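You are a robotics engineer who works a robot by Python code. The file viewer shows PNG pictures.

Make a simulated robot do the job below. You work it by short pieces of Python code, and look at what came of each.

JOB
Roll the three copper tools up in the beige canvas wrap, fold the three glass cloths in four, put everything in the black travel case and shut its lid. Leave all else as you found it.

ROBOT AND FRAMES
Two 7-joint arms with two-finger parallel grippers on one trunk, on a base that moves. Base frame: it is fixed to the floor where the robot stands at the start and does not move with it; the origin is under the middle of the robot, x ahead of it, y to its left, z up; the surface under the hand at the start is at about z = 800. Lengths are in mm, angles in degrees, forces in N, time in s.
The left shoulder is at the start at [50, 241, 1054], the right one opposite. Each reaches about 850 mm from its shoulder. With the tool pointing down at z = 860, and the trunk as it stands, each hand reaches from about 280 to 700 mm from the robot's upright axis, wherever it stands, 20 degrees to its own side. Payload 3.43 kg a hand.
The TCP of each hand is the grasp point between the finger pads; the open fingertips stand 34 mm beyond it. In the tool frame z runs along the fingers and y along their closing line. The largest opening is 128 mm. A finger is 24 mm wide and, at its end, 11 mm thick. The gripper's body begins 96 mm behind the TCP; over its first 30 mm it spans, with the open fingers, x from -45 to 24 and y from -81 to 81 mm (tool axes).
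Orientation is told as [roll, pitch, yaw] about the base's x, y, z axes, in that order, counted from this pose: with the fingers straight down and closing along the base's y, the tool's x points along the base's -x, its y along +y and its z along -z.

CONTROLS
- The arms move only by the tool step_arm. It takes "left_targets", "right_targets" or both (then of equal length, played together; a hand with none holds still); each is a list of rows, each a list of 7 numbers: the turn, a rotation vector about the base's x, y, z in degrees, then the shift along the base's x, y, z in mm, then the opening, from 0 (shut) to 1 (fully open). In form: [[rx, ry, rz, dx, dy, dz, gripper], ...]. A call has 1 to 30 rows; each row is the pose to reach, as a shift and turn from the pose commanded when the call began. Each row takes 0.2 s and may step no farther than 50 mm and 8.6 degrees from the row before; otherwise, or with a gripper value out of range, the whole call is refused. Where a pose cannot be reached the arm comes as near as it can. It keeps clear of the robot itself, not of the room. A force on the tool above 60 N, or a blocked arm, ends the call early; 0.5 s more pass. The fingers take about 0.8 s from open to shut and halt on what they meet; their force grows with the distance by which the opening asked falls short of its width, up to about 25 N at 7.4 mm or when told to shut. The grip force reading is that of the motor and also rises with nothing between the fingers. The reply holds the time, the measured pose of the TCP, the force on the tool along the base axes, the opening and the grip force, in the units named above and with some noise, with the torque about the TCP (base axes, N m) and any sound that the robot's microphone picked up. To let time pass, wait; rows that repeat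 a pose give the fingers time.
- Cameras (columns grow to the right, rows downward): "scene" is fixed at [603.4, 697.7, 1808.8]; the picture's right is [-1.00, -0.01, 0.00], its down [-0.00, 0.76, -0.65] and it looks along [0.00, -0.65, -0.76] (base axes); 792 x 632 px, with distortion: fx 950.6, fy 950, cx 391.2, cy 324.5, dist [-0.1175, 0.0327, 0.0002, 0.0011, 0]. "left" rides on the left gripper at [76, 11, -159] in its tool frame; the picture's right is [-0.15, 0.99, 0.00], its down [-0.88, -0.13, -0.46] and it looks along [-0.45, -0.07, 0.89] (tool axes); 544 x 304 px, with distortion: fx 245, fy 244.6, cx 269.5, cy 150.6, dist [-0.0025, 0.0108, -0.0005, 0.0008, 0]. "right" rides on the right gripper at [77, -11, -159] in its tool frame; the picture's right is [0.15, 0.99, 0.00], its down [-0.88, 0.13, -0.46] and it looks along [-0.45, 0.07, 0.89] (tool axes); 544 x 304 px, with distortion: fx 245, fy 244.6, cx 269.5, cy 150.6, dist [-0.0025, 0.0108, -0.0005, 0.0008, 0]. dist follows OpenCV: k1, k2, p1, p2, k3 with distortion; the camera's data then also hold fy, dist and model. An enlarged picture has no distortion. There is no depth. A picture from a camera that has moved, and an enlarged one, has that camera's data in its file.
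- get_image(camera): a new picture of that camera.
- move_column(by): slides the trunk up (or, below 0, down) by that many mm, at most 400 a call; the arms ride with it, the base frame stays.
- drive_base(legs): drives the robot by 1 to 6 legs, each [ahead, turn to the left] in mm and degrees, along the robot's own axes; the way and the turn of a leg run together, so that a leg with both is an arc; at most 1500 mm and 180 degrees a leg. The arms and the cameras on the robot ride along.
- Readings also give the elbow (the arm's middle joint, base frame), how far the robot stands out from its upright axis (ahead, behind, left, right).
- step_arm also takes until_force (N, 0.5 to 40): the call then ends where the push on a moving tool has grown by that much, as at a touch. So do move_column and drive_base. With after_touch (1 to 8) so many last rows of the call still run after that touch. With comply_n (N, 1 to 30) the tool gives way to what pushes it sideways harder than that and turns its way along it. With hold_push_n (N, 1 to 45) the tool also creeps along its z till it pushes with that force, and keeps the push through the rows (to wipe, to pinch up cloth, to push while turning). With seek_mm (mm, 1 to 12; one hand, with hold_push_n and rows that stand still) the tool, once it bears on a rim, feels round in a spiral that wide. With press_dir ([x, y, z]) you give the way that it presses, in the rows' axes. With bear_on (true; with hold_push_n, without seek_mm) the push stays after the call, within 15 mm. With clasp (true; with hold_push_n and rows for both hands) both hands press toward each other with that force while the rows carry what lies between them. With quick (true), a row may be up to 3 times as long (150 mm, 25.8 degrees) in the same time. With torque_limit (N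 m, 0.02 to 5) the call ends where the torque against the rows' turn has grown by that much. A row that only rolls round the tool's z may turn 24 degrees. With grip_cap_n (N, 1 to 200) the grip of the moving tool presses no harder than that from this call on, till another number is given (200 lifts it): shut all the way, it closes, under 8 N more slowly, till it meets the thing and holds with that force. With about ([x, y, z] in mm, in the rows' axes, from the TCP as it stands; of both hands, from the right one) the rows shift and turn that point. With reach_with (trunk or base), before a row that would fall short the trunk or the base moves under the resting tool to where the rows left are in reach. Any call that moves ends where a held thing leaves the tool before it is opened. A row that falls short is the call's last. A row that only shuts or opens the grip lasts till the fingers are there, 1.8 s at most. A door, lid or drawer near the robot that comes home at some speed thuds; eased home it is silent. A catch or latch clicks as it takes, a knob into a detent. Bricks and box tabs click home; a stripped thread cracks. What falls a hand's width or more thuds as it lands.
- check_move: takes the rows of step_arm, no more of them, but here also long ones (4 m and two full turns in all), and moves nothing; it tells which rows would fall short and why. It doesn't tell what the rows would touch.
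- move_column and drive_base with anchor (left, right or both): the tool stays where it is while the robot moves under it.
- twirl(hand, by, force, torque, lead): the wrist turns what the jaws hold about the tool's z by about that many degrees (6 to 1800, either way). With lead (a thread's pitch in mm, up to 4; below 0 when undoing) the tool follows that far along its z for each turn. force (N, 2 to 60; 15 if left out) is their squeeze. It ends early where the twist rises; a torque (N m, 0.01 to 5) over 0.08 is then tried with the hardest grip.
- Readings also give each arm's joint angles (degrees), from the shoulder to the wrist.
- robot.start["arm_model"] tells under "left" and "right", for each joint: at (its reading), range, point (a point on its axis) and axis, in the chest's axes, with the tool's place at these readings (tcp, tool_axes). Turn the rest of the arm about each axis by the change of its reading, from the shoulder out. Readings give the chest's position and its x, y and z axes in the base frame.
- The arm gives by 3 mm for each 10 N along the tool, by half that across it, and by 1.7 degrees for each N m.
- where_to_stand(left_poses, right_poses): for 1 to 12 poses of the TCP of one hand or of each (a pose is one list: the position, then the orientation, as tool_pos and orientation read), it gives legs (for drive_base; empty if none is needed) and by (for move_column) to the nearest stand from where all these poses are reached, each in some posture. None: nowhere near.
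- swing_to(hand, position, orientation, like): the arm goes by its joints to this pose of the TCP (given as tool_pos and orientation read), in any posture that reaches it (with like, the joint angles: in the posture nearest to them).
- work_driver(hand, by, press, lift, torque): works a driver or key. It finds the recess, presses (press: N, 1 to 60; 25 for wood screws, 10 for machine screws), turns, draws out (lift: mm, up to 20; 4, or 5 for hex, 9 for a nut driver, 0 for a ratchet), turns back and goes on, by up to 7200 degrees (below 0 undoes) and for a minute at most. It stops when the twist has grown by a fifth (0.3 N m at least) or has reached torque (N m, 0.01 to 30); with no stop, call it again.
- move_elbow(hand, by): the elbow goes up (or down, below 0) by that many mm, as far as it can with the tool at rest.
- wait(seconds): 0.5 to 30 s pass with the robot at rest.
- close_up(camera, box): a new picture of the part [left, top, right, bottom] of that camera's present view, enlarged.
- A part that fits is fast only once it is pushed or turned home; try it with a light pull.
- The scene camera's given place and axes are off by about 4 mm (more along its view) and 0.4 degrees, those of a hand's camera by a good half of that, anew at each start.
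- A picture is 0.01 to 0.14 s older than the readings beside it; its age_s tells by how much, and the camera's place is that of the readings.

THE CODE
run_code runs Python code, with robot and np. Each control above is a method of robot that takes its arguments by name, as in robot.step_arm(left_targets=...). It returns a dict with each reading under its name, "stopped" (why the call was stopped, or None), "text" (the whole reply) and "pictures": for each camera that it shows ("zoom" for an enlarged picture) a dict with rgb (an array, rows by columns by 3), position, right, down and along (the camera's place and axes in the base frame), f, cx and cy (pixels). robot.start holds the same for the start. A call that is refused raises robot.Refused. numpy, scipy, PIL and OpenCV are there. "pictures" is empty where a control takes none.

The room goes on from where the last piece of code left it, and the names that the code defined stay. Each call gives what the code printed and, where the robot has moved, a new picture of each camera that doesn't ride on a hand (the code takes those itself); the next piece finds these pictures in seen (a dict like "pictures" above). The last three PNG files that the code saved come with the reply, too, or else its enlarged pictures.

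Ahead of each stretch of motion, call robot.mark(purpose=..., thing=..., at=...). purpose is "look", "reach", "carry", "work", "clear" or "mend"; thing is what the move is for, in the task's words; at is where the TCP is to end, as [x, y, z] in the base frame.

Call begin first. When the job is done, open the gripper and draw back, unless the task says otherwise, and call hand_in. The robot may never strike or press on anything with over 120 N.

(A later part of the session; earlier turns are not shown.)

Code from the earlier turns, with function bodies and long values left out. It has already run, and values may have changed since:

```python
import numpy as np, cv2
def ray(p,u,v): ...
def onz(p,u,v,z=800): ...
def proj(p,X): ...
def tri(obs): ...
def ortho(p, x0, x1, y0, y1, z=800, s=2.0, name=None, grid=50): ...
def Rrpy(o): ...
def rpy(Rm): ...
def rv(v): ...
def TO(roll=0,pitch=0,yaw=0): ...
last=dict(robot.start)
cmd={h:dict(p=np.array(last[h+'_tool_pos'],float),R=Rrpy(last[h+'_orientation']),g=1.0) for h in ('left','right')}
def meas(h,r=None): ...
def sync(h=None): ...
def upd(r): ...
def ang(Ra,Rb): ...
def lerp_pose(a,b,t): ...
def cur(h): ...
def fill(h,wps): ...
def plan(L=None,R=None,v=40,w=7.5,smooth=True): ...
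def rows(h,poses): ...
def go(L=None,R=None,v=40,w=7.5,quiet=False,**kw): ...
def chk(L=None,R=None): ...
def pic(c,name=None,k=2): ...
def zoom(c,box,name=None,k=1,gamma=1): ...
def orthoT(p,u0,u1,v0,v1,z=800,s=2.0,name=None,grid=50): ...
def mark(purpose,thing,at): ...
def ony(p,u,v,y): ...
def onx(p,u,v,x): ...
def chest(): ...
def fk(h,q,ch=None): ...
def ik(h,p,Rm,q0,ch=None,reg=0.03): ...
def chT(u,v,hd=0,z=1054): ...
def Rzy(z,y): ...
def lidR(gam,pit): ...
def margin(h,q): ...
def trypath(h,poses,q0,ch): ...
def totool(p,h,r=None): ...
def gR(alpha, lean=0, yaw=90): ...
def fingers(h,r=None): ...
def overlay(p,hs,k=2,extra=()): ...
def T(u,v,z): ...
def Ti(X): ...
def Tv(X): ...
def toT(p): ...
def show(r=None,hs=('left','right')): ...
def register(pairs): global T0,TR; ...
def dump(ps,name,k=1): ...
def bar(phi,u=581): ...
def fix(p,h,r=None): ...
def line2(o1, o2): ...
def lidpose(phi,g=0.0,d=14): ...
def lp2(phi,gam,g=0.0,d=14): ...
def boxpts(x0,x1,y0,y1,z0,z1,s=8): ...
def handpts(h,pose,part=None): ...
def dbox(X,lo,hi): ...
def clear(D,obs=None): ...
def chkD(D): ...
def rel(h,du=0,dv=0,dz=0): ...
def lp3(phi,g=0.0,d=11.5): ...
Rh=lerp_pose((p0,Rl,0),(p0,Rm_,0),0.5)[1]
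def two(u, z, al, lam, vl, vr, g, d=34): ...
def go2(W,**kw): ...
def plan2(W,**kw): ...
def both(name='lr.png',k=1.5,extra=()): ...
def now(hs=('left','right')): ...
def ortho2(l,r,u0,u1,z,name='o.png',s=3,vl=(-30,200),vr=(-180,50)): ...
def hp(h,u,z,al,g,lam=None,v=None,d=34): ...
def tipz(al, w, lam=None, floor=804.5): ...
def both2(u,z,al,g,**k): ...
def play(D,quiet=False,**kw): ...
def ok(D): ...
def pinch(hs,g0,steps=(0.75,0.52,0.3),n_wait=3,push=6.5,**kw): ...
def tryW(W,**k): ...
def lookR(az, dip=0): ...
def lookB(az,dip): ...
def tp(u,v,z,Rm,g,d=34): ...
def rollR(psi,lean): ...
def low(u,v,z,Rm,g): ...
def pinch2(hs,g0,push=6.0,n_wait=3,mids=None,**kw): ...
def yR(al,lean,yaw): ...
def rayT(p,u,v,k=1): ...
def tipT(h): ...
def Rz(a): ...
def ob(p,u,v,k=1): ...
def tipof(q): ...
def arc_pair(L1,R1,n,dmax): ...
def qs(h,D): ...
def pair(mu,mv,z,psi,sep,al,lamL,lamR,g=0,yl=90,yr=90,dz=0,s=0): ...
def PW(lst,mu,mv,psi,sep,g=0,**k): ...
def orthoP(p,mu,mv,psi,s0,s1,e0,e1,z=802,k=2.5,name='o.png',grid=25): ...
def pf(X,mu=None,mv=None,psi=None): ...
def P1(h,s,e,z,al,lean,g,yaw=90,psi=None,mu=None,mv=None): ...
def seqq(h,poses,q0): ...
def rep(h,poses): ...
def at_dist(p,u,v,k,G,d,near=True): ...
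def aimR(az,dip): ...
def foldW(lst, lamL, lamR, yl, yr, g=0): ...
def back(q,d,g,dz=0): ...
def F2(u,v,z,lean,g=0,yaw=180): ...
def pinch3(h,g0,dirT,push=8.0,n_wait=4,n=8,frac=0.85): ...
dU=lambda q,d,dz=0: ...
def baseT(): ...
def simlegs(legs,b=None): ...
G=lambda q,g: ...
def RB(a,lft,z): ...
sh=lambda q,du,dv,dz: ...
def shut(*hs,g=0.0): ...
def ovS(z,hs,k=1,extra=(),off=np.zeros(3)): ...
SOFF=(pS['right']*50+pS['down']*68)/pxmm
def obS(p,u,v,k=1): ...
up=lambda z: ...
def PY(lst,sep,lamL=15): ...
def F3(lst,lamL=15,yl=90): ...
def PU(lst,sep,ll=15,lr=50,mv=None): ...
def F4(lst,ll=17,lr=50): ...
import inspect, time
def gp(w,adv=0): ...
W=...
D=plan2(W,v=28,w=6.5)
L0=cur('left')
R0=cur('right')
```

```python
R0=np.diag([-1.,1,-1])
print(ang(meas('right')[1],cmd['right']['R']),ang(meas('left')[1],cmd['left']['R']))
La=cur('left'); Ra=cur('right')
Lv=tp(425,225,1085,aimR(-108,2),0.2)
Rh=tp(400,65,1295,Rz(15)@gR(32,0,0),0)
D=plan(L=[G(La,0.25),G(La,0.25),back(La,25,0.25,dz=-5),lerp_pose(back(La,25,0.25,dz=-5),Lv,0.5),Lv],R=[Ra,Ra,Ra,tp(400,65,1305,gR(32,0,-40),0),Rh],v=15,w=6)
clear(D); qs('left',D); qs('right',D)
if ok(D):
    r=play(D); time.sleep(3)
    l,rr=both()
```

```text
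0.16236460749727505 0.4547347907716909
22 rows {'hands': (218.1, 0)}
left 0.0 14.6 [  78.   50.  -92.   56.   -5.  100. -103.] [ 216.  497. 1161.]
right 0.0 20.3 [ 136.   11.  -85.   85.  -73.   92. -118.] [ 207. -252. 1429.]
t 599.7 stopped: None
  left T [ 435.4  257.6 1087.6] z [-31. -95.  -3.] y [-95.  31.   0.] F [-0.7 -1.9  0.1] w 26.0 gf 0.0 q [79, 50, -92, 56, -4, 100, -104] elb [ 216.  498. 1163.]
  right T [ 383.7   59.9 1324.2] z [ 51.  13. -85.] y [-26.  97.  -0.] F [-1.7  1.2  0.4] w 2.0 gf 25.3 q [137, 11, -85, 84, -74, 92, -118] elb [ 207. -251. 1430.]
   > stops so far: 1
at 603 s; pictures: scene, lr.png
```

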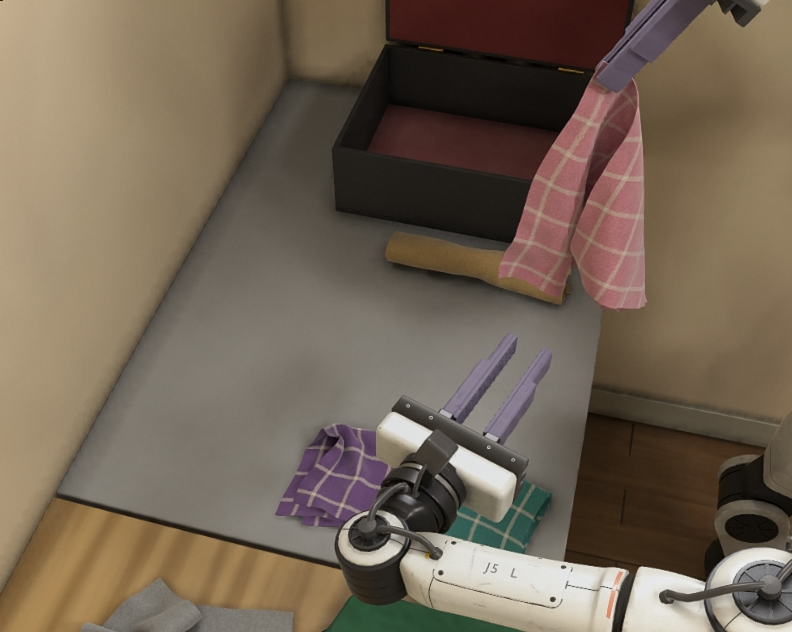

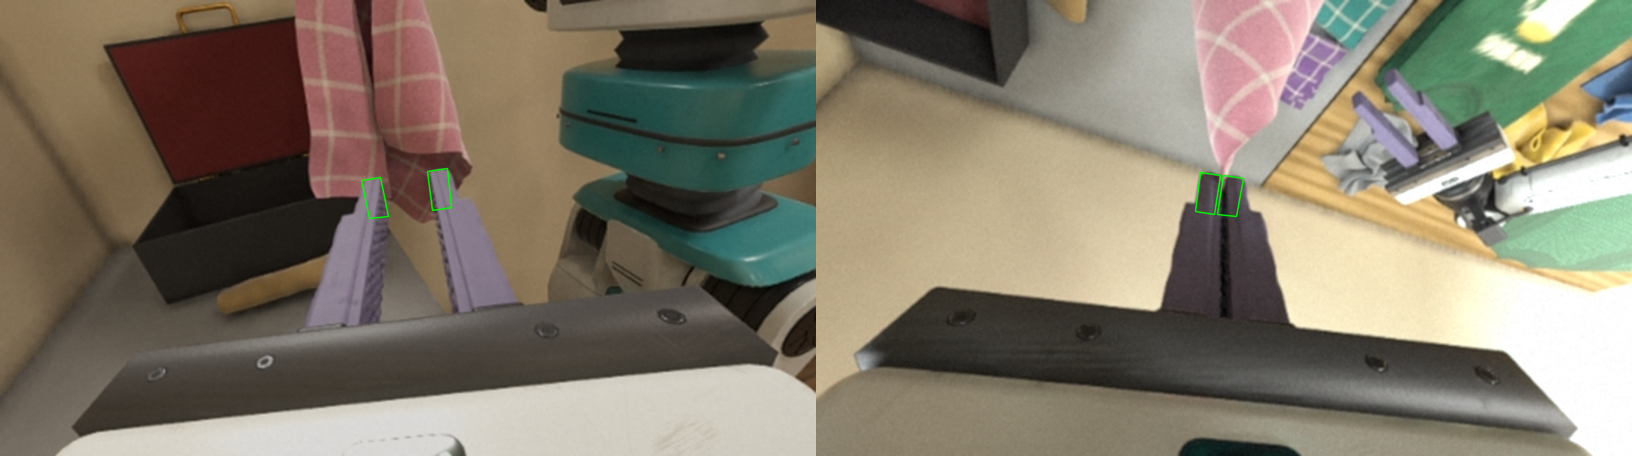

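```python
zs=zoom('scene',[440,70,720,325]); zl=fix(zoom('left',[150,20,390,155]),'left')
dump([up(zl),zs['rgb']],'z.png')
```

```text
at 606 s; pictures: z.png
```

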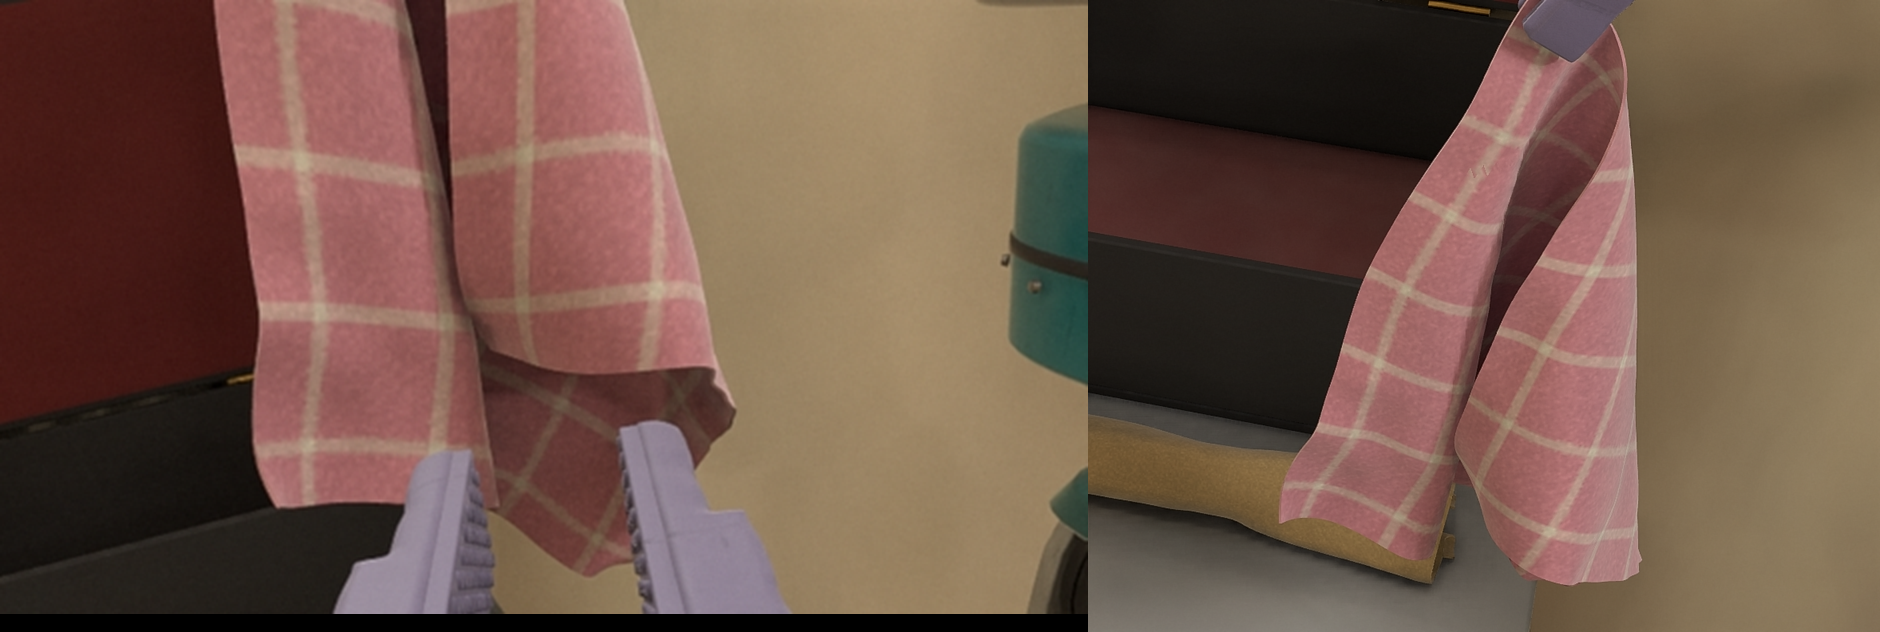

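```python
print({h:[j['range'] for j in robot.start['arm_model'][h]['joints']] if 'joints' in robot.start['arm_model'][h] else list(robot.start['arm_model'][h].keys()) for h in ['right']})
X={}
for n,a,b in [('Fc',(275,505),(194,521)),('Fe6',(258,452),(193,487)),('Fe5',(260,310),(224,432)),('Fe4',(237,155),(255,347)),('x16',(307,445),(230,490)),('x26',(441,447),(317,522)),('b1',(305,505),(222,518)),('x15',(320,315),(264,434))]:
    X[n],e=tri([ob(zl,*a,2),obS(zs,*b)]); print(n,X[n],e)
Gp=tipT('right'); print(Gp, np.linalg.norm(X['Fc']-Gp))
for y in (50,55,60,65):
    print(y); rep('right',[tp(400,65,1280,Rz(y)@gR(32,0,0),0),tp(380,40,1260,Rz(y)@gR(32,0,0),0),tp(380,100,1260,Rz(y)@gR(32,0,0),0)])
```

```text
{'right': ['at', 'range', 'point', 'axis', 'slides', 'tcp', 'tool_axes']}
Fc [ 473.1  105.  1051.6] [0.4, 0.4]
Fe6 [ 474.8   98.6 1066. ] [0.8, 0.8]
Fe5 [ 464.   100.8 1105. ] [0.9, 0.9]
Fe4 [ 457.9   84.8 1142. ] [0.1, 0.1]
x16 [ 459.7   92.3 1062.3] [0.2, 0.2]
x26 [ 419.8   90.2 1050.4] [0.9, 0.9]
b1 [ 463.1   92.3 1043.9] [1.9, 1.9]
x15 [ 447.7   90.3 1097.9] [0.7, 0.7]
[ 401.2   64.4 1295.4] 257.4156780544009
50
   r [ 400.   65. 1280.] 0.0 18 [125, 21, -76, 88, -70, 85, -154] [ 237. -305. 1377.]
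   r [ 380.   40. 1260.] 0.0 19 [124, 27, -76, 98, -70, 84, -151] [ 229. -337. 1365.]
   r [ 380.  100. 1260.] 0.0 23 [125, 17, -77, 92, -71, 82, -148] [ 241. -286. 1380.]
55
   r [ 400.   65. 1280.] 0.0 12 [123, 21, -75, 87, -69, 86, -160] [ 241. -307. 1370.]
   r [ 380.   40. 1260.] 0.0 13 [122, 28, -75, 97, -68, 84, -157] [ 233. -340. 1358.]
   r [ 380.  100. 1260.] 0.0 16 [123, 18, -76, 91, -70, 82, -154] [ 246. -289. 1372.]
60
   r [ 400.   65. 1280.] 0.0 6 [121, 22, -74, 86, -67, 86, -166] [ 245. -308. 1363.]
   r [ 380.   40. 1260.] 0.0 7 [120, 28, -73, 95, -67, 85, -164] [ 237. -341. 1350.]
   r [ 380.  100. 1260.] 0.0 10 [121, 18, -75, 90, -69, 82, -160] [ 250. -291. 1365.]
65
   r [ 400.   65. 1280.] 0.1 3 [109, 16, -56, 84, -79, 98, -169] [ 278. -284. 1313.]
   r [ 380.   40. 1260.] 0.0 5 [106, 22, -54, 94, -78, 98, -166] [ 274. -315. 1295.]
   r [ 380.  100. 1260.] 0.0 8 [108, 13, -57, 88, -81, 95, -163] [ 283. -268. 1309.]
at 606 s; pictures: none, as the robot has not moved
```

```python
Rh=tp(370,55,1290,Rz(47)@gR(32,0,0),0)
off=rv([0,0,32])@(X['Fc']-Gp); Cp=np.array([371,54.5,1290])+off; print(Cp)
Rc=aimR(-108,15)
qc=tp(*(Cp+[0,0,10]),Rc,0.2,d=34-19); qp=back(qc,75,0.2)
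D=plan(L=[qp],R=[Rh],v=10,w=4.5); clear(D); qs('left',D); qs('right',D)
mark('reach','second corner of the pink glass cloth',qc[0])
if ok(D):
    r=play(D); time.sleep(3)
    l=fix(pic('left'),'left'); c=proj(toT(l),Cp)[0]; print(c)
    zl=fix(zoom('left',[c[0]-90,c[1]-75,c[0]+90,c[1]+26]),'left')
    c=proj(toT(pic('scene')),Cp-SOFF)[0]; zs=zoom('scene',[c[0]-60,c[1]-75,c[0]+90,c[1]+45])
    dump([up(zl),zs['rgb']],'z.png')
```

```text
[ 410.4  127.1 1046.2]
8 rows {'hands': (243.4, 7)}
left 0.0 16.3 [ 86.  50. -95.  67. -14.  88. -99.] [ 219.  497. 1187.]
right 0.0 24.4 [ 128.   23.  -75.   93.  -68.   87. -147.] [ 224. -316. 1387.]
t 608.7 stopped: None
  left T [ 437.2  210.5 1080.2] z [-30. -92. -25.] y [-95.  31.  -0.] F [-0.3 -2.1 -0.8] w 26.0 gf 0.0 q [85, 50, -94, 67, -14, 88, -98] elb [ 219.  496. 1185.]
  right T [ 358.    41.3 1319.9] z [ 36.  38. -85.] y [-73.  68.  -1.] F [-0.5  2.8 -1.5] w 2.0 gf 24.4 q [128, 23, -76, 93, -68, 87, -148] elb [ 223. -315. 1389.]
   > stops so far: 1
[272.2 118. ]
at 612 s; pictures: scene, z.png
```

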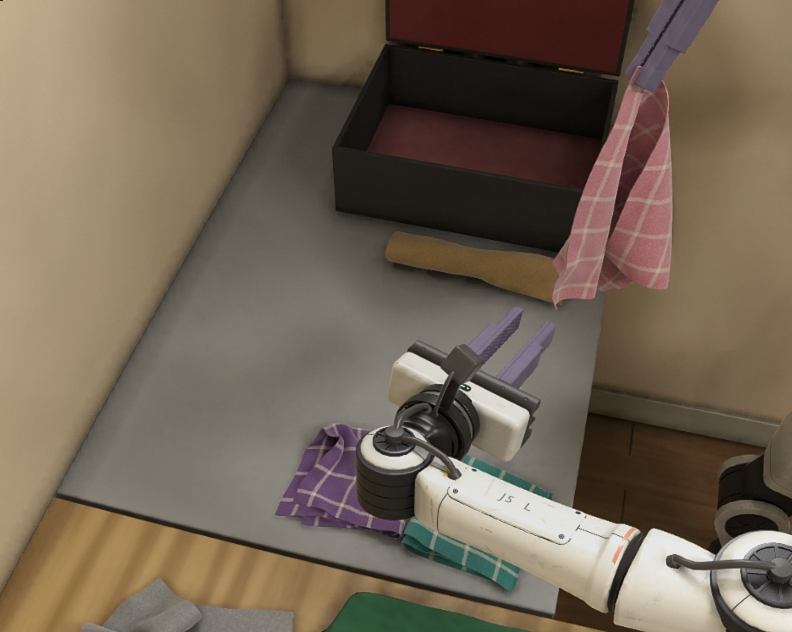

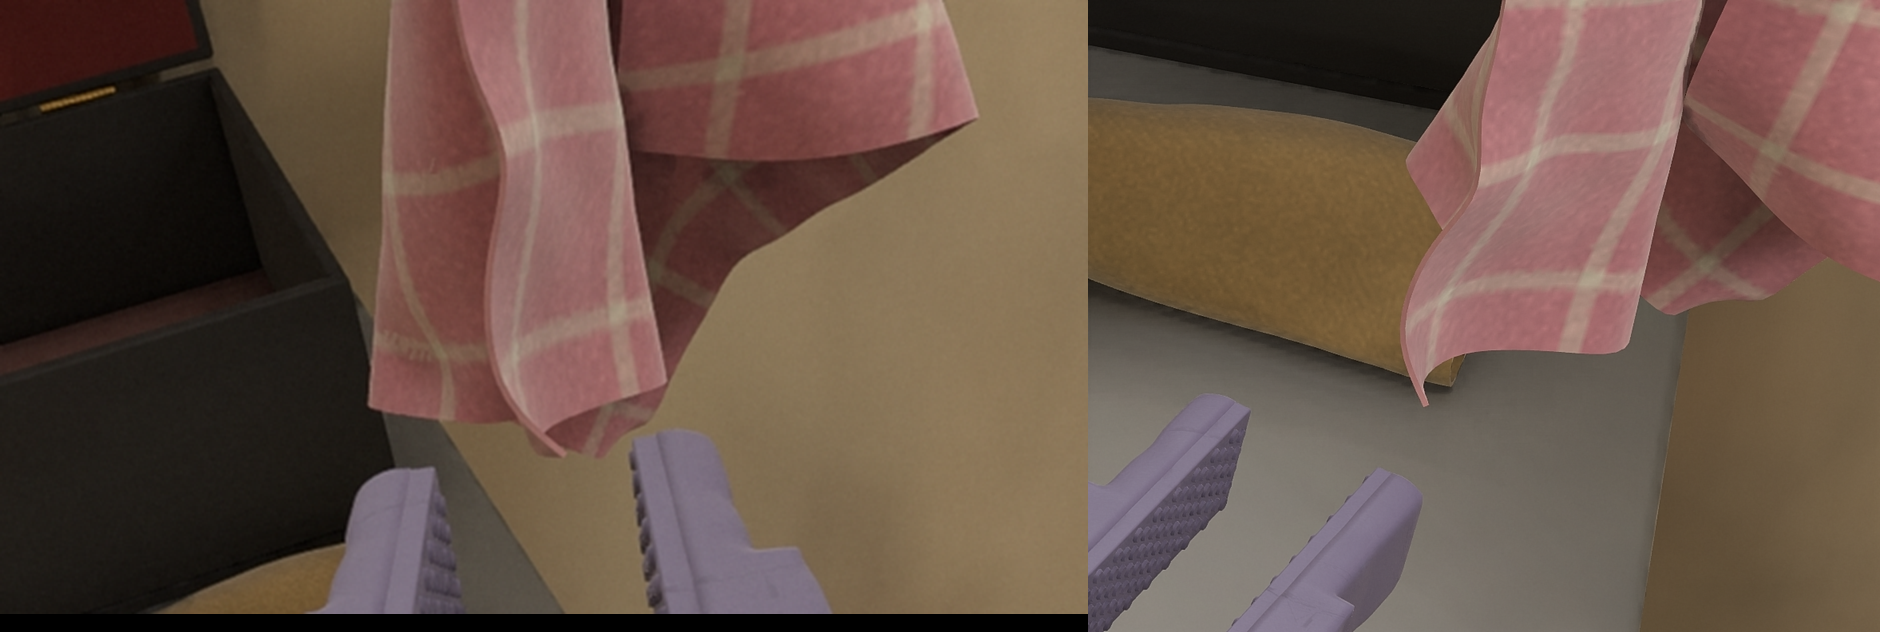

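```python
X={}
for n,a,b in [('Fc',(564,456),(337,406)),('Fe6',(497,372),(318,318)),('Fe5',(502,145),(390,177)),('x16',(517,348),(350,295)),('x26',(617,316),(502,283)),('b2',(630,394),(481,351)),('x15',(537,127),(445,150))]:
    X[n],e=tri([ob(zl,*a,2),obS(zs,*b)]); print(n,X[n],e)
print(np.linalg.norm(X['Fc']-tipT('right')),tipT('right'),tipT('left'))
```

```text
Fc [ 406.9  128.  1046.5] [0.4, 0.4]
Fe6 [ 414.1  119.2 1061.8] [0.3, 0.3]
Fe5 [ 405.1  112.7 1098.4] [0.0, 0.0]
x16 [ 408.1  110.7 1060.7] [0.4, 0.4]
x26 [ 378.    82.7 1044. ] [0.1, 0.1]
b2 [ 379.3   89.  1029.1] [0.1, 0.1]
x15 [ 394.9   98.5 1094.1] [0.6, 0.6]
258.00384646311596 [ 370.3   54.4 1291. ] [ 427.   179.2 1071.6]
at 612 s; pictures: none, as the robot has not moved
```

```python
qc=tp(405,107.5,1051.5,aimR(-105,15),0.2)
D=plan(L=[back(qc,28,0.2),qc],v=[18,9])
if ok(D):
    r=play(D)
    z=fix(zoom('left',[200,80,340,159]),'left')
    c=proj(toT(pic('scene')),Cp-SOFF)[0]; zs=zoom('scene',[c[0]-60,c[1]-75,c[0]+90,c[1]+45])
    dump([up(z),zs['rgb']],'z.png')
```

```text
t 614.2 stopped: None
  left T [ 412.8  139.5 1061.7] z [-25. -93. -25.] y [-97.  26.   0.] F [ 1.5 -1.8  2.1] w 26.0 gf 0.1 q [83, 52, -95, 83, -15, 70, -97] elb [ 214.  501. 1179.]
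   > stops so far: 1
at 614 s; pictures: scene, z.png
```

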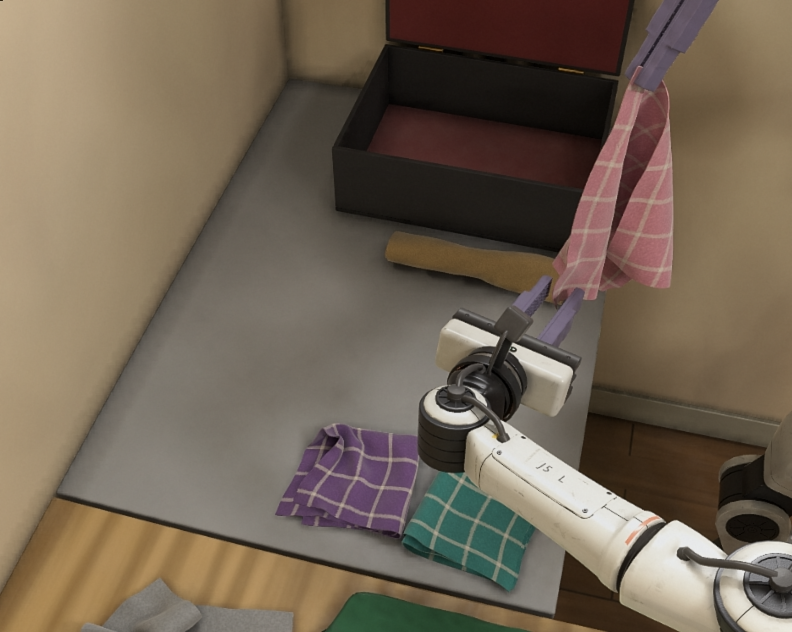

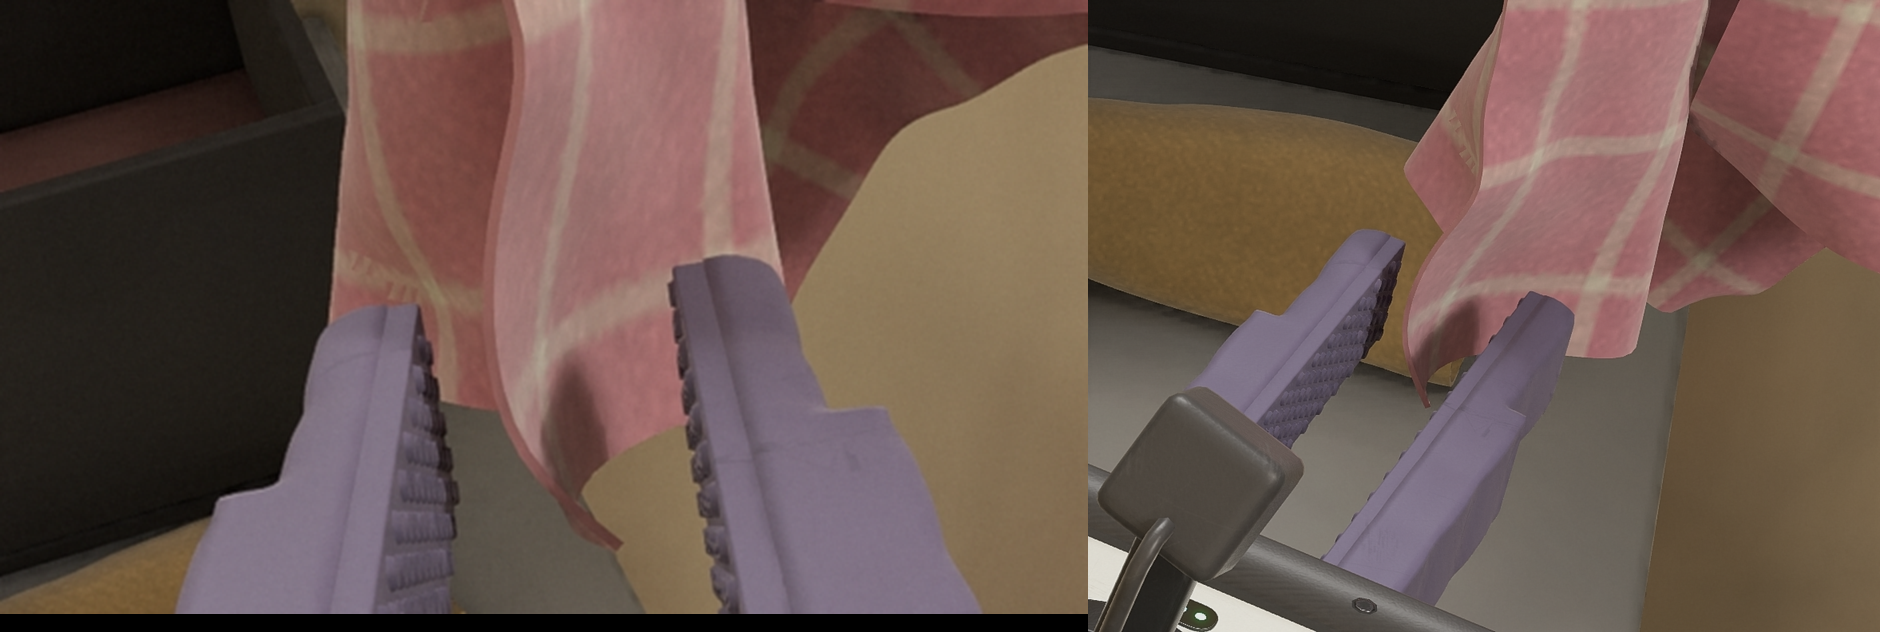

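```python
shut('left')
print(np.linalg.norm(tipT('left')-tipT('right')))
s=pic('scene'); zs=zoom('scene',[260,200,620,600]); orthoT(zs,330,760,-200,260,z=803,s=2.0,name='o.png',grid=50)
def RR(y,t): return Rz(y)@gR(t,0,0)
Ls=tp(560,160,1215,gR(38,8,90),0); Rs=tp(560,-84,1215,RR(56,55),0)
D=arc_pair(Ls,Rs,18,8); clear(D); qs('left',D); qs('right',D)
# later poses, expressed 150 higher because the trunk is still up
for (u,z,al,y,t) in [(650,1075,42,56,55),(500,975,42,56,55),(330,900,40,56,50)]:
    rep('left',[Ls,tp(u,160,z+150,gR(al,8,90),0)][1:]); rep('right',[tp(u,-84,z+150,RR(y,t),0)])
rep('left',[tp(520,160,970,gR(-15,5,90),0)]); rep('right',[tp(535,-78,965,gR(-5,-18,0),0)])
```

```text
t 615.0 stopped: None
  left T [ 412.8  139.5 1061.3] z [-25. -93. -25.] y [-97.  26.   0.] F [ 2.2 -1.7  1.8] w 2.0 gf 25.3 q [83, 52, -95, 83, -15, 70, -97] elb [ 214.  501. 1179.]
   > stops so far: 1
246.76778466478882
18 rows {'hands': (208.7, 3)}
left 0.0 33.1 [ 136.   33. -114.   91.  -79.   64.  -35.] [ 200.  424. 1395.]
right 43.6 3.0 [  99.   50.  -72.  100.  -90.   57. -169.] [ 205. -435. 1244.]
   l [ 650.  160. 1225.] 0.0 28 [131, 23, -119, 70, -74, 57, -47] [ 232.  376. 1390.]
   r [ 650.  -84. 1225.] 65.6 3 [107, 41, -89, 85, -90, 45, -169] [ 229. -400. 1281.]
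   l [ 500.  160. 1125.] 0.0 26 [131, 42, -115, 118, -101, 61, -12] [ 193.  467. 1359.]
   r [ 500.  -84. 1125.] 28.0 3 [106, 61, -96, 116, -90, 39, -169] [ 155. -472. 1251.]
   l [ 330.  160. 1050.] 37.7 3 [126, 42, -105, 141, -97, 77, 9] [ 205.  465. 1345.]
   r [ 330.  -84. 1050.] 15.6 3 [95, 77, -88, 141, -90, 46, -169] [  82. -507. 1215.]
   l [520. 160. 970.] 0.0 21 [101, 7, -122, 35, -48, 94, -66] [ 310.  289. 1257.]
   r [535. -78. 965.] 0.0 24 [93, 21, -94, 53, -68, 84, -148] [ 292. -303. 1222.]
at 615 s; pictures: scene, o.png
```

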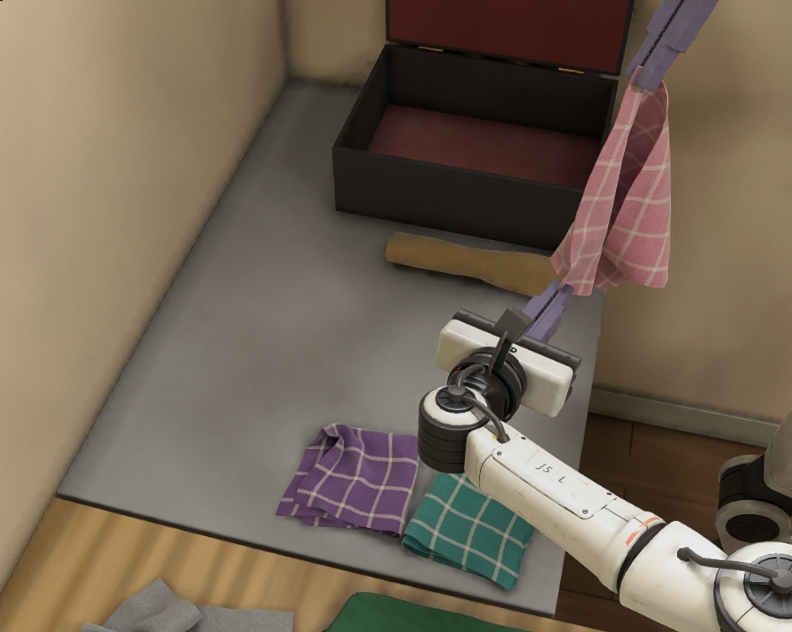

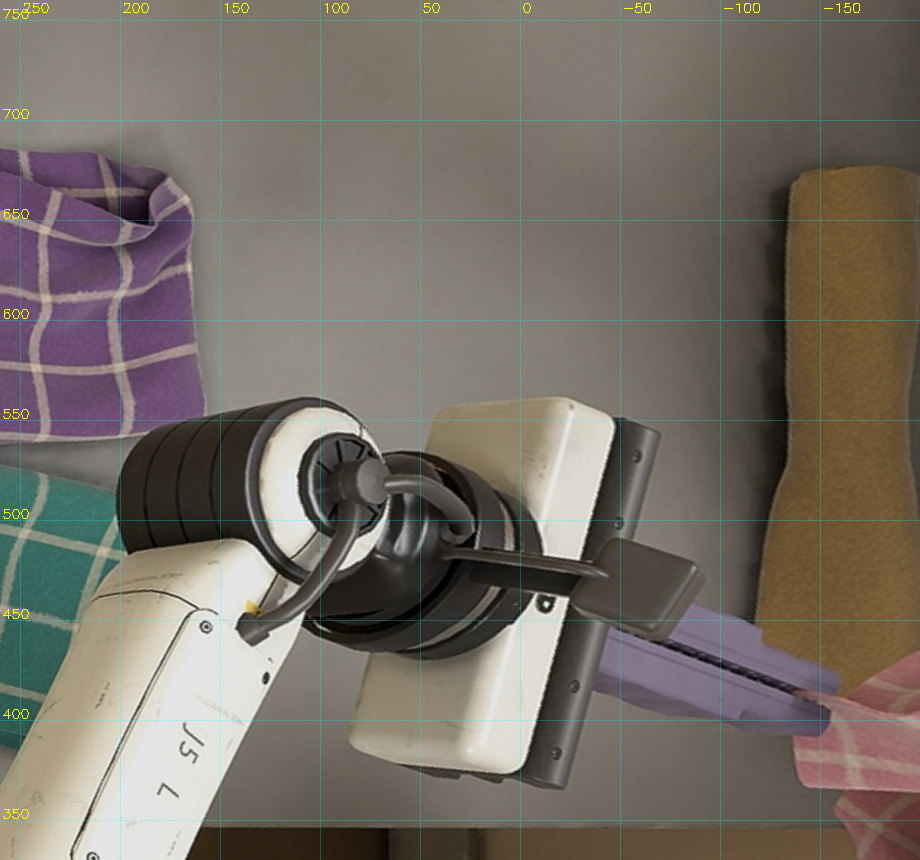

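```python
ideal=gR(0,-90,90)
q0=np.array(last['right_joint angles'],float); ch=chest()
def best(u,v,z,mm=10):
    out=[]
    for al in (-10,0,10,20,30,40):
        for le in (-20,-30,-40,-50,-60):
            for y in (0,10,20,30,40,50,60,70):
                Rm=gR(al,le,y); p=tp(u,v,z,Rm,0)
                q,e=ik('right',p[0],Rm,q0,ch); m=margin('right',q)
                if e<0.5 and m>mm: out.append((round(ang(Rm,ideal)),al,le,y,round(m),Ti(fk('right',q,ch)[2][3]).round().tolist()))
    return sorted(out)[:5]
for P_ in ((560,-84,1215),(640,-84,1225),(480,-84,1110),(350,-84,1050)):
    print(P_)
    for b in best(*P_): print('   ',b)
```

```text
(560, -84, 1215)
    (66, 40, -30, 20, 11, [213.0, -417.0, 1282.0])
    (70, 40, -40, 0, 18, [208.0, -429.0, 1260.0])
    (71, 40, -30, 10, 20, [213.0, -417.0, 1283.0])
    (72, 40, -20, 30, 10, [221.0, -398.0, 1307.0])
    (75, 40, -20, 20, 20, [221.0, -398.0, 1307.0])
(640, -84, 1225)
    (77, 40, -30, 0, 16, [252.0, -364.0, 1289.0])
    (79, 40, -20, 10, 16, [254.0, -347.0, 1312.0])
    (83, 30, -30, 0, 11, [269.0, -321.0, 1304.0])
    (84, 40, -20, 0, 26, [253.0, -347.0, 1313.0])
    (90, 30, -20, 0, 18, [268.0, -302.0, 1324.0])
(480, -84, 1110)
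    (63, 40, -40, 10, 18, [148.0, -479.0, 1227.0])
    (63, 40, -30, 30, 16, [165.0, -466.0, 1243.0])
    (66, 30, -30, 30, 11, [184.0, -452.0, 1251.0])
    (66, 40, -30, 20, 25, [165.0, -466.0, 1243.0])
    (70, 30, -40, 10, 17, [168.0, -466.0, 1233.0])
(350, -84, 1050)
    (66, 20, -30, 40, 11, [134.0, -485.0, 1239.0])
    (70, 20, -40, 20, 13, [102.0, -500.0, 1224.0])
    (71, 10, -30, 40, 11, [154.0, -474.0, 1241.0])
    (71, 20, -30, 30, 11, [134.0, -485.0, 1239.0])
    (71, 30, -50, 0, 11, [60.0, -512.0, 1211.0])
at 615 s; pictures: none, as the robot has not moved
```

```python
def best(u,v,z,mm=10):
    out=[]
    for al in (30,40,50,60,70,80,90):
        for le in (-10,-20,-30,-40,-50):
            for y in (-20,-10,0,10,20,30,40):
                Rm=gR(al,le,y); p=tp(u,v,z,Rm,0)
                q,e=ik('right',p[0],Rm,q0,ch); m=margin('right',q); el=Ti(fk('right',q,ch)[2][3])
                if e<0.5 and m>mm and el[1]>-468: out.append((round(ang(Rm,ideal)),al,le,y,round(m),el.round().tolist(),q.round().astype(int).tolist()))
    return sorted(out)[:4]
for P_ in ((560,-84,1215),(700,-84,1225),(540,-84,1110),(400,-84,1050)):
    print(P_)
    for b in best(*P_): print('   ',b)
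print()
for u in (560,600):
    for al in (0,-10,-20):
        rep('left',[tp(u,160,970,gR(al,5,90),0)]); rep('right',[tp(u+10,-78,965,gR(al/2,-15,0),0)])
```

```text
(560, -84, 1215)
    (41, 80, -50, 20, 11, [148.0, -454.0, 1320.0], [131, 54, -136, 105, -124, -16, -141])
    (45, 80, -50, 30, 12, [148.0, -455.0, 1318.0], [130, 55, -135, 105, -126, -15, -149])
    (50, 80, -50, 40, 13, [148.0, -457.0, 1314.0], [129, 55, -134, 105, -128, -14, -158])
    (50, 90, -40, 0, 22, [153.0, -466.0, 1130.0], [61, 58, -53, 115, -130, 20, -150])
(700, -84, 1225)
    (40, 90, -50, 0, 18, [245.0, -374.0, 1292.0], [112, 34, -129, 65, -128, -33, -118])
    (41, 90, -50, 10, 19, [245.0, -375.0, 1290.0], [111, 35, -128, 65, -130, -33, -127])
    (45, 80, -50, 30, 11, [243.0, -360.0, 1318.0], [117, 31, -136, 63, -134, -34, -129])
    (45, 90, -50, 20, 20, [245.0, -376.0, 1288.0], [111, 35, -127, 65, -131, -32, -136])
(540, -84, 1110)
    (40, 70, -50, 20, 11, [158.0, -462.0, 1285.0], [120, 57, -136, 108, -122, -14, -145])
    (41, 70, -50, 10, 10, [159.0, -460.0, 1288.0], [121, 56, -137, 108, -120, -15, -136])
    (41, 70, -50, 30, 12, [158.0, -463.0, 1282.0], [119, 57, -135, 108, -124, -14, -154])
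    (45, 70, -50, 40, 10, [157.0, -464.0, 1279.0], [118, 57, -133, 108, -126, -13, -162])
(400, -84, 1050)
    (72, 30, -20, 40, 12, [174.0, -459.0, 1252.0], [104, 57, -92, 132, -100, 65, -146])
    (75, 30, -20, 30, 12, [174.0, -459.0, 1250.0], [104, 57, -91, 132, -101, 66, -136])
    (79, 30, -20, 20, 12, [174.0, -459.0, 1249.0], [103, 57, -90, 132, -101, 66, -126])
    (82, 30, -10, 40, 13, [207.0, -425.0, 1277.0], [109, 47, -94, 131, -102, 76, -137])

   l [560. 160. 970.] 0.0 24 [107, 13, -123, 53, -55, 76, -59] [ 299.  326. 1286.]
   r [570. -78. 965.] 0.0 21 [94, 16, -95, 46, -72, 83, -151] [ 299. -278. 1225.]
   l [560. 160. 970.] 0.2 12 [96, -2, -122, 14, -50, 97, -75] [ 312.  243. 1230.]
   r [570. -78. 965.] 0.1 14 [93, 8, -94, 30, -69, 90, -158] [ 306. -237. 1220.]
   l [560. 160. 970.] 26.5 5 [94, -4, -121, 7, -49, 102, -77] [ 311.  232. 1218.]
   r [570. -78. 965.] 6.2 4 [92, -3, -95, 8, -69, 97, -168] [ 306. -179. 1214.]
   l [600. 160. 970.] 0.1 23 [100, 3, -122, 25, -52, 85, -71] [ 311.  267. 1248.]
   r [610. -78. 965.] 3.2 3 [92, -1, -89, 10, -76, 88, -169] [ 306. -185. 1216.]
   l [600. 160. 970.] 23.1 6 [95, -4, -122, 8, -51, 93, -78] [ 311.  231. 1222.]
   r [610. -78. 965.] 16.4 3 [92, -2, -89, 8, -75, 90, -169] [ 306. -180. 1215.]
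   l [600. 160. 970.] 50.2 6 [94, -3, -119, 8, -52, 96, -77] [ 311.  234. 1220.]
   r [610. -78. 965.] 29.7 3 [91, -2, -84, 8, -80, 91, -168] [ 306. -180. 1215.]
at 615 s; pictures: none, as the robot has not moved
```

```python
Ls=tp(600,160,1235,gR(45,8,90),0); Rs=tp(600,-84,1235,gR(50,-22,10),0)
D=arc_pair(Ls,Rs,16,8); clear(D); qs('left',D); qs('right',D)
print([round(np.linalg.norm(tipof(a)-tipof(b))) for a,b in zip(D['left'],D['right'])])
LL=[Ls]+[tp(u,160,z+150,gR(al,8,90),0) for u,z,al in [(700,1085,52),(600,1010,48),(490,950,40),(390,915,28)]]
RRr=[Rs]+[tp(u,-84,z+150,gR(al,le,y),0) for u,z,al,le,y in [(700,1085,54,-20,5),(600,1010,52,-22,10),(490,950,42,-20,20),(390,915,28,-14,25)]]
rep('left',LL); rep('right',RRr); print(ok(D))
```

```text
16 rows {'hands': (160.2, 15)}
left 0.0 31.3 [ 135.   31. -116.   87.  -84.   58.  -36.] [ 205.  415. 1396.]
right 0.0 22.7 [ 111.   41.  -85.   92.  -96.   60. -144.] [ 224. -400. 1296.]
[245, 243, 242, 240, 239, 238, 238, 237, 237, 238, 238, 239, 240, 241, 243, 244]
   l [ 600.  160. 1235.] 0.0 30 [136, 31, -117, 87, -83, 58, -36] [ 203.  413. 1399.]
   l [ 700.  160. 1235.] 0.0 30 [126, 23, -117, 68, -86, 49, -44] [ 246.  373. 1372.]
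   l [ 600.  160. 1160.] 0.0 24 [133, 33, -123, 99, -99, 49, -20] [ 210.  426. 1381.]
   l [ 490.  160. 1100.] 0.0 22 [137, 39, -125, 120, -100, 54, -8] [ 184.  456. 1382.]
   l [ 390.  160. 1065.] 0.0 13 [140, 43, -123, 131, -88, 59, -6] [ 167.  470. 1383.]
   r [ 600.  -84. 1235.] 0.0 25 [111, 41, -85, 92, -96, 60, -144] [ 223. -400. 1297.]
   r [ 700.  -84. 1235.] 0.0 20 [107, 29, -85, 67, -97, 53, -152] [ 263. -344. 1291.]
   r [ 600.  -84. 1160.] 0.0 26 [104, 45, -89, 100, -108, 51, -137] [ 219. -418. 1262.]
   r [ 490.  -84. 1100.] 0.0 23 [105, 53, -91, 121, -108, 60, -133] [ 190. -446. 1259.]
   r [ 390.  -84. 1065.] 0.0 13 [110, 51, -91, 131, -96, 73, -126] [ 191. -440. 1277.]
True
at 616 s; pictures: scene
```

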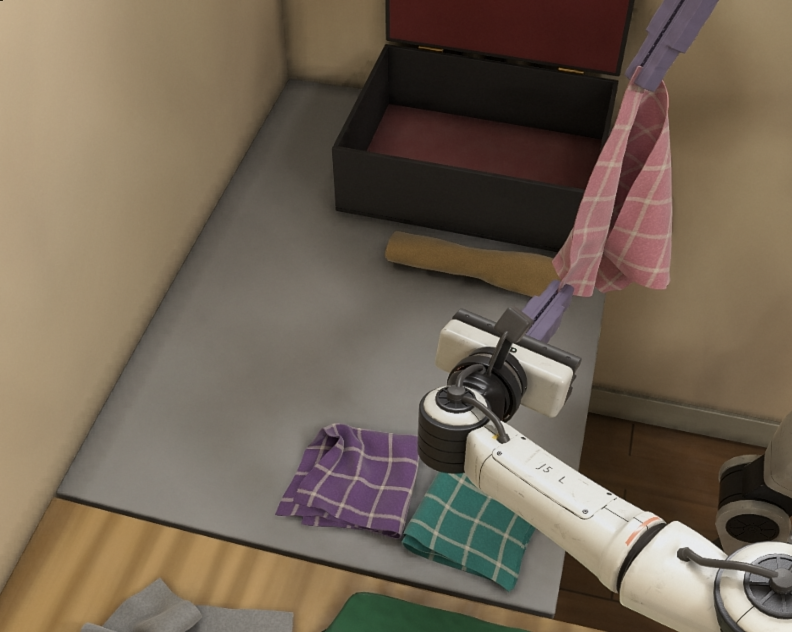

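```python
Ls=tp(690,158,1240,gR(52,8,90),0); Rs=tp(690,-82,1240,gR(55,-22,8),0)
D=arc_pair(Ls,Rs,19,8); clear(D)
mark('work','pink glass cloth, spread it',Ls[0])
if ok(D):
    r=play(D); time.sleep(2.5)
    l,rr=both(); zs=zoom('scene',[200,0,480,320],'z.png',1.3)
```

```text
19 rows {'hands': (156.9, 18)}
t 620.2 stopped: None
  left T [ 662.9  162.8 1262.2] z [ 78. -14. -60.] y [-61.  -0. -79.] F [ 2.1 -2.9  1.1] w 2.0 gf 25.1 q [131, 22, -122, 71, -82, 46, -42] elb [ 234.  371. 1388.]
  right T [ 664.2  -94.5 1259.1] z [ 76.  37. -53.] y [-38.  92.  10.] F [-0.9  4.  -0.6] w 2.0 gf 25.3 q [107, 31, -84, 70, -97, 53, -156] elb [ 259. -353. 1286.]
   > stops so far: 1
at 623 s; pictures: scene, lr.png, z.png
```

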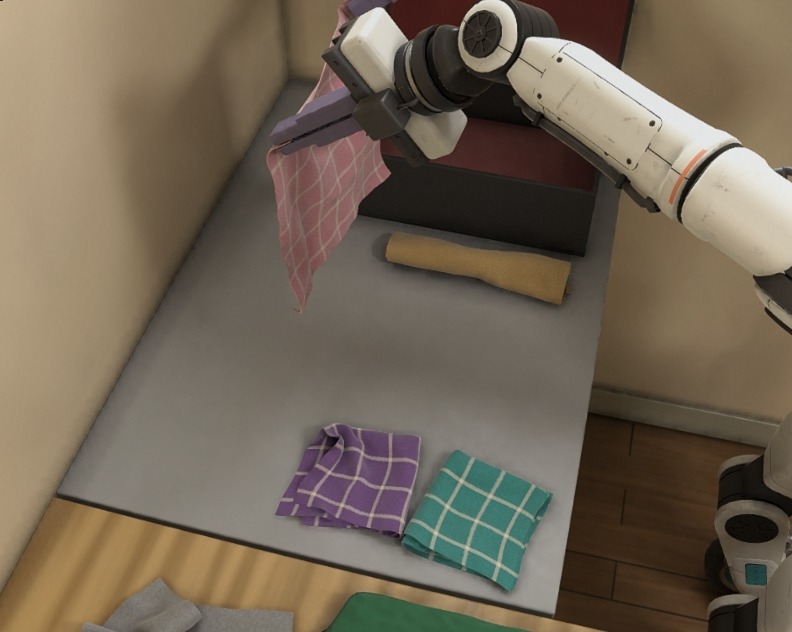

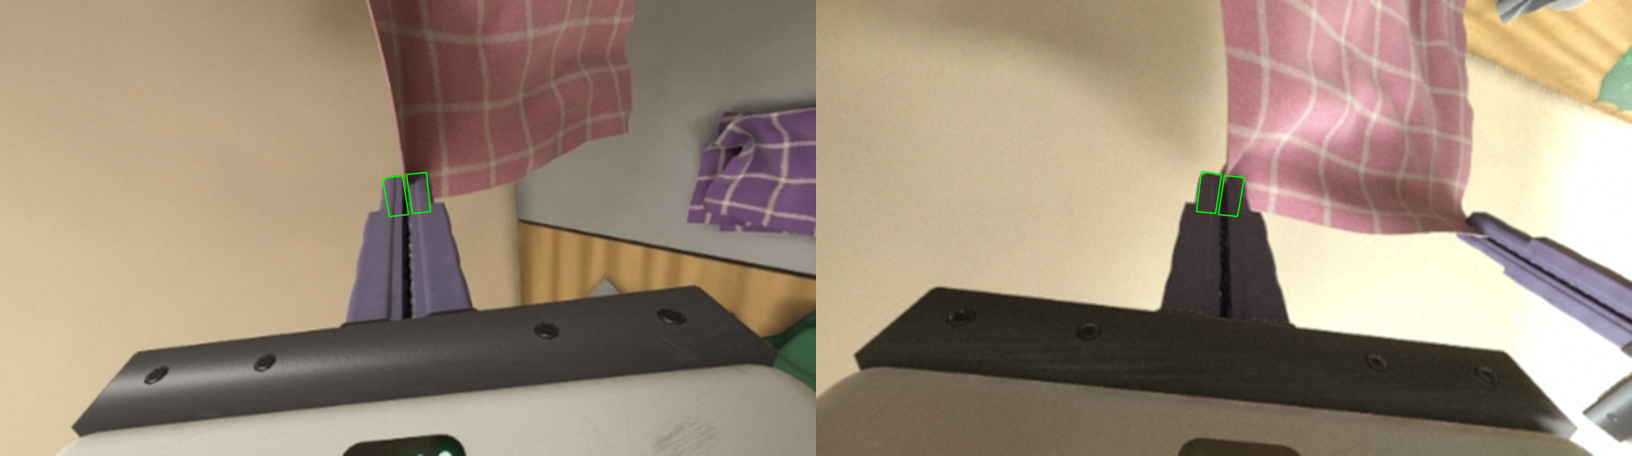

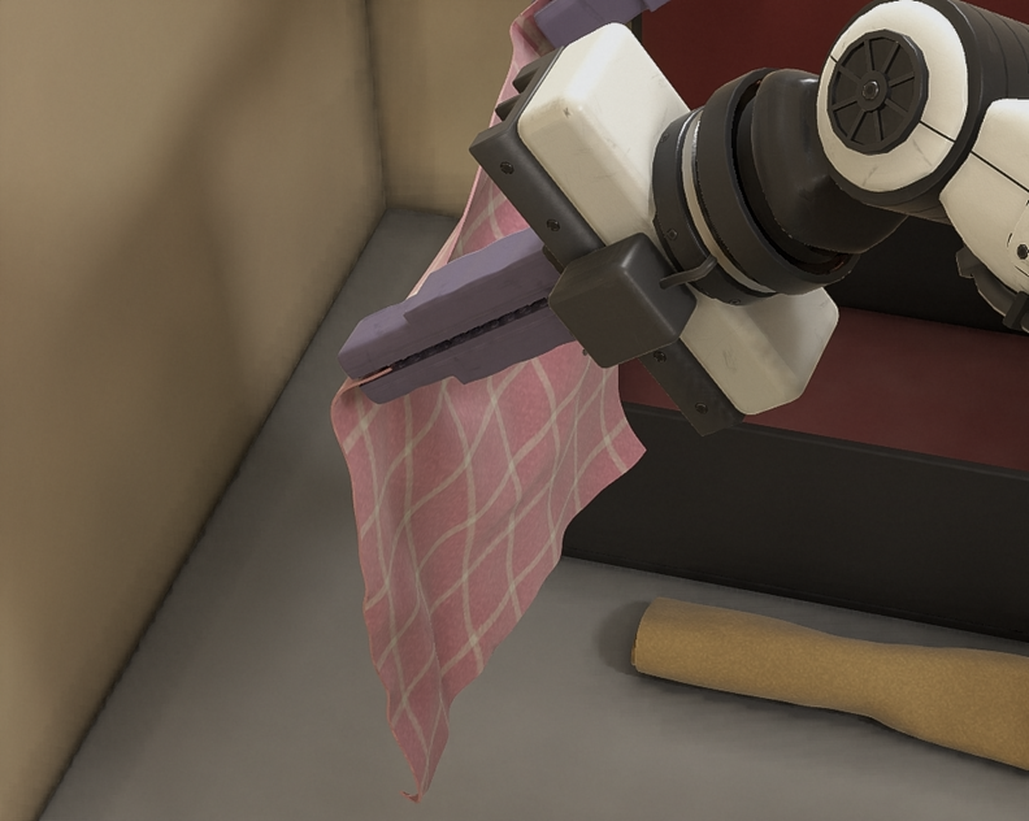

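```python
zl=fix(zoom('left',[360,30,480,98]),'left'); zs2=zoom('scene',[255,255,345,327])
dump([up(zl),zs2['rgb']],'z.png')
print(tri([ob(l,627,134,1.5),obS(zs,417,802,1.3)]))
print(at_dist(zs,645,450,1.3,tipT('right')-SOFF,265), tipT('right'),tipT('left'))
```

```text
(array([ 684.4,  164.4, 1000. ]), [2.9, 2.9])
[array([ 587.,  157., 1227.]), array([ 660., -122.,  984.])] [ 690.1  -81.9 1241. ] [ 689.6  158.  1241.7]
at 623 s; pictures: z.png
```

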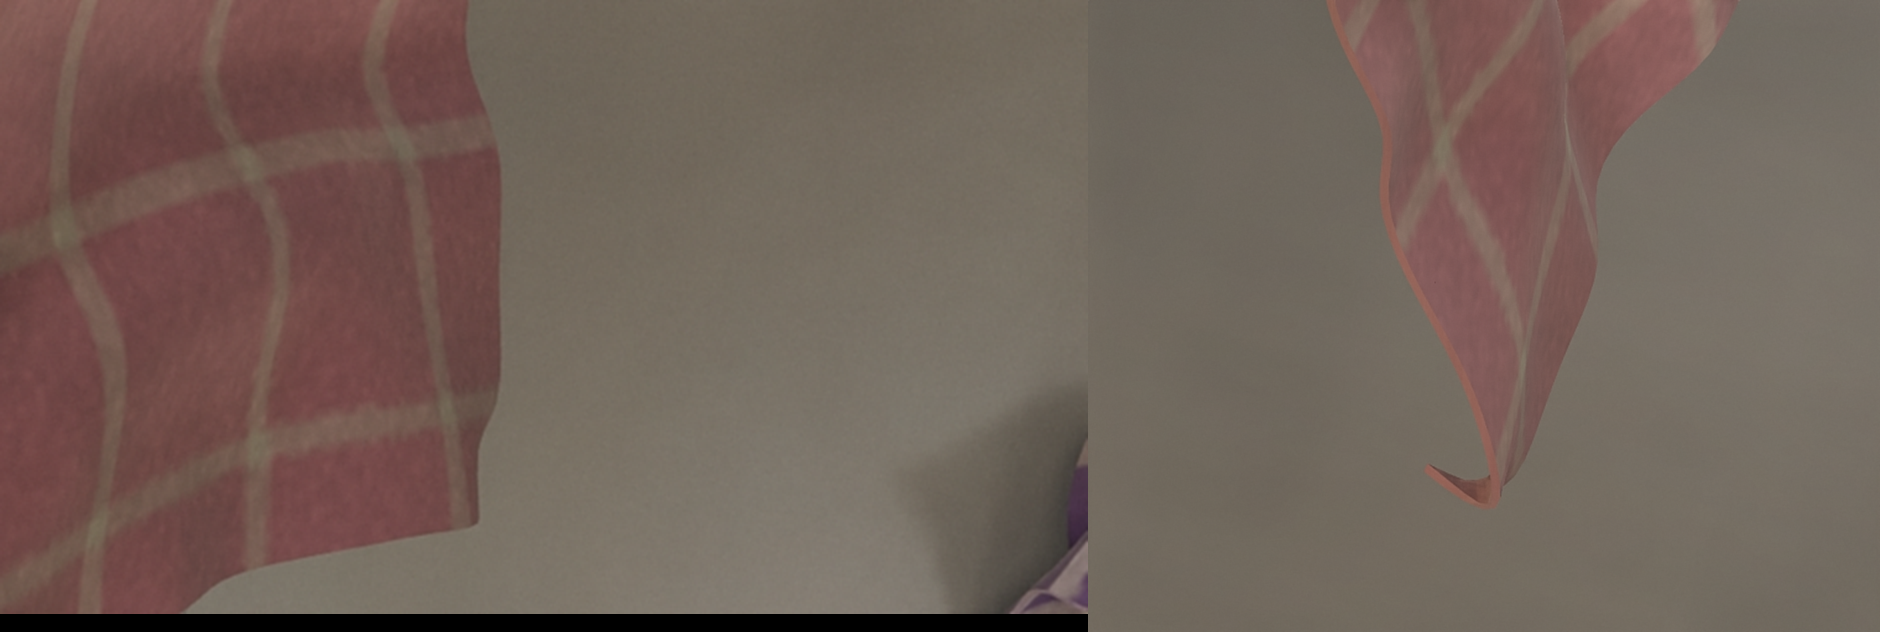

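```python
def col(by):
    z0={h:meas(h)[0][2] for h in cmd}; c0=last['chest position'][2]
    r=upd(robot.move_column(by=by)); dz=r['chest position'][2]-c0
    for h in cmd: cmd[h]['p']=cmd[h]['p']+np.array([0,0,dz])
    show(r); print(r['chest position']); return r
path=[(680,1062,38,52,55,-22,8),(640,1025,39,50,53,-22,10),(560,975,42,45,48,-21,15),(470,938,47,37,38,-18,20),(390,915,52,25,25,-13,25),(335,903,55,15,15,-10,25)]
W=[(tp(u,mv+121,z,gR(aL,8,90),0),tp(u,mv-121,z,gR(aR,le,y),0)) for u,z,mv,aL,aR,le,y in path]
mark('work','pink glass cloth, lay it flat',W[-1][0][0])
col(-150)
D=plan2(W,v=[12,14,18,18,16,12]); clear(D); qs('left',D); qs('right',D)
E,M,el,Q=trypath('right',[(q[0],q[1]) for q in D['right']],last['right_joint angles'],chest()); print(el[:,1].min())
if ok(D) and el[:,1].min()>-472:
    r=play(D); time.sleep(1)
    l,rr=both()
```

```text
t 625.6 stopped: None
  left T [ 662.7  162.1 1112.8] z [ 78. -14. -60.] y [-61.  -0. -79.] F [ 2.8 -2.4 -0.4] w 2.0 gf 24.9 q [131, 22, -122, 71, -82, 46, -42] elb [ 234.  371. 1239.]
  right T [ 663.9  -95.1 1109.8] z [ 76.  37. -53.] y [-38.  92.  10.] F [-0.7  4.3 -1.6] w 2.0 gf 25.5 q [108, 31, -85, 71, -96, 52, -155] elb [ 257. -355. 1140.]
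   > stops so far: 1
[-36.0, 42.8, 1055.3]
29 rows {'hands': (127.2, 28)}
left 0.0 13.0 [ 147.   44. -128.  131.  -69.   60.  -17.] [ 145.  477. 1243.]
right 0.0 16.2 [ 112.   43.  -90.  128.  -82.   80. -121.] [ 216. -409. 1144.]
-435.2739220843553
t 632.1 stopped: None
  left T [325.6 179.7 935.7] z [ 26. -15. -95.] y [-97.   0. -26.] F [ 0.6 -6.3  0. ] w 2.0 gf 24.9 q [140, 48, -121, 131, -72, 64, -15] elb [ 156.  489. 1220.]
  right T [326.7 -71.3 935.5] z [ 26.  18. -95.] y [-45.  89.   4.] F [0.  5.8 0. ] w 2.0 gf 25.0 q [112, 43, -90, 128, -83, 80, -121] elb [ 217. -410. 1143.]
   > stops so far: 1
at 632 s; pictures: scene, lr.png
```

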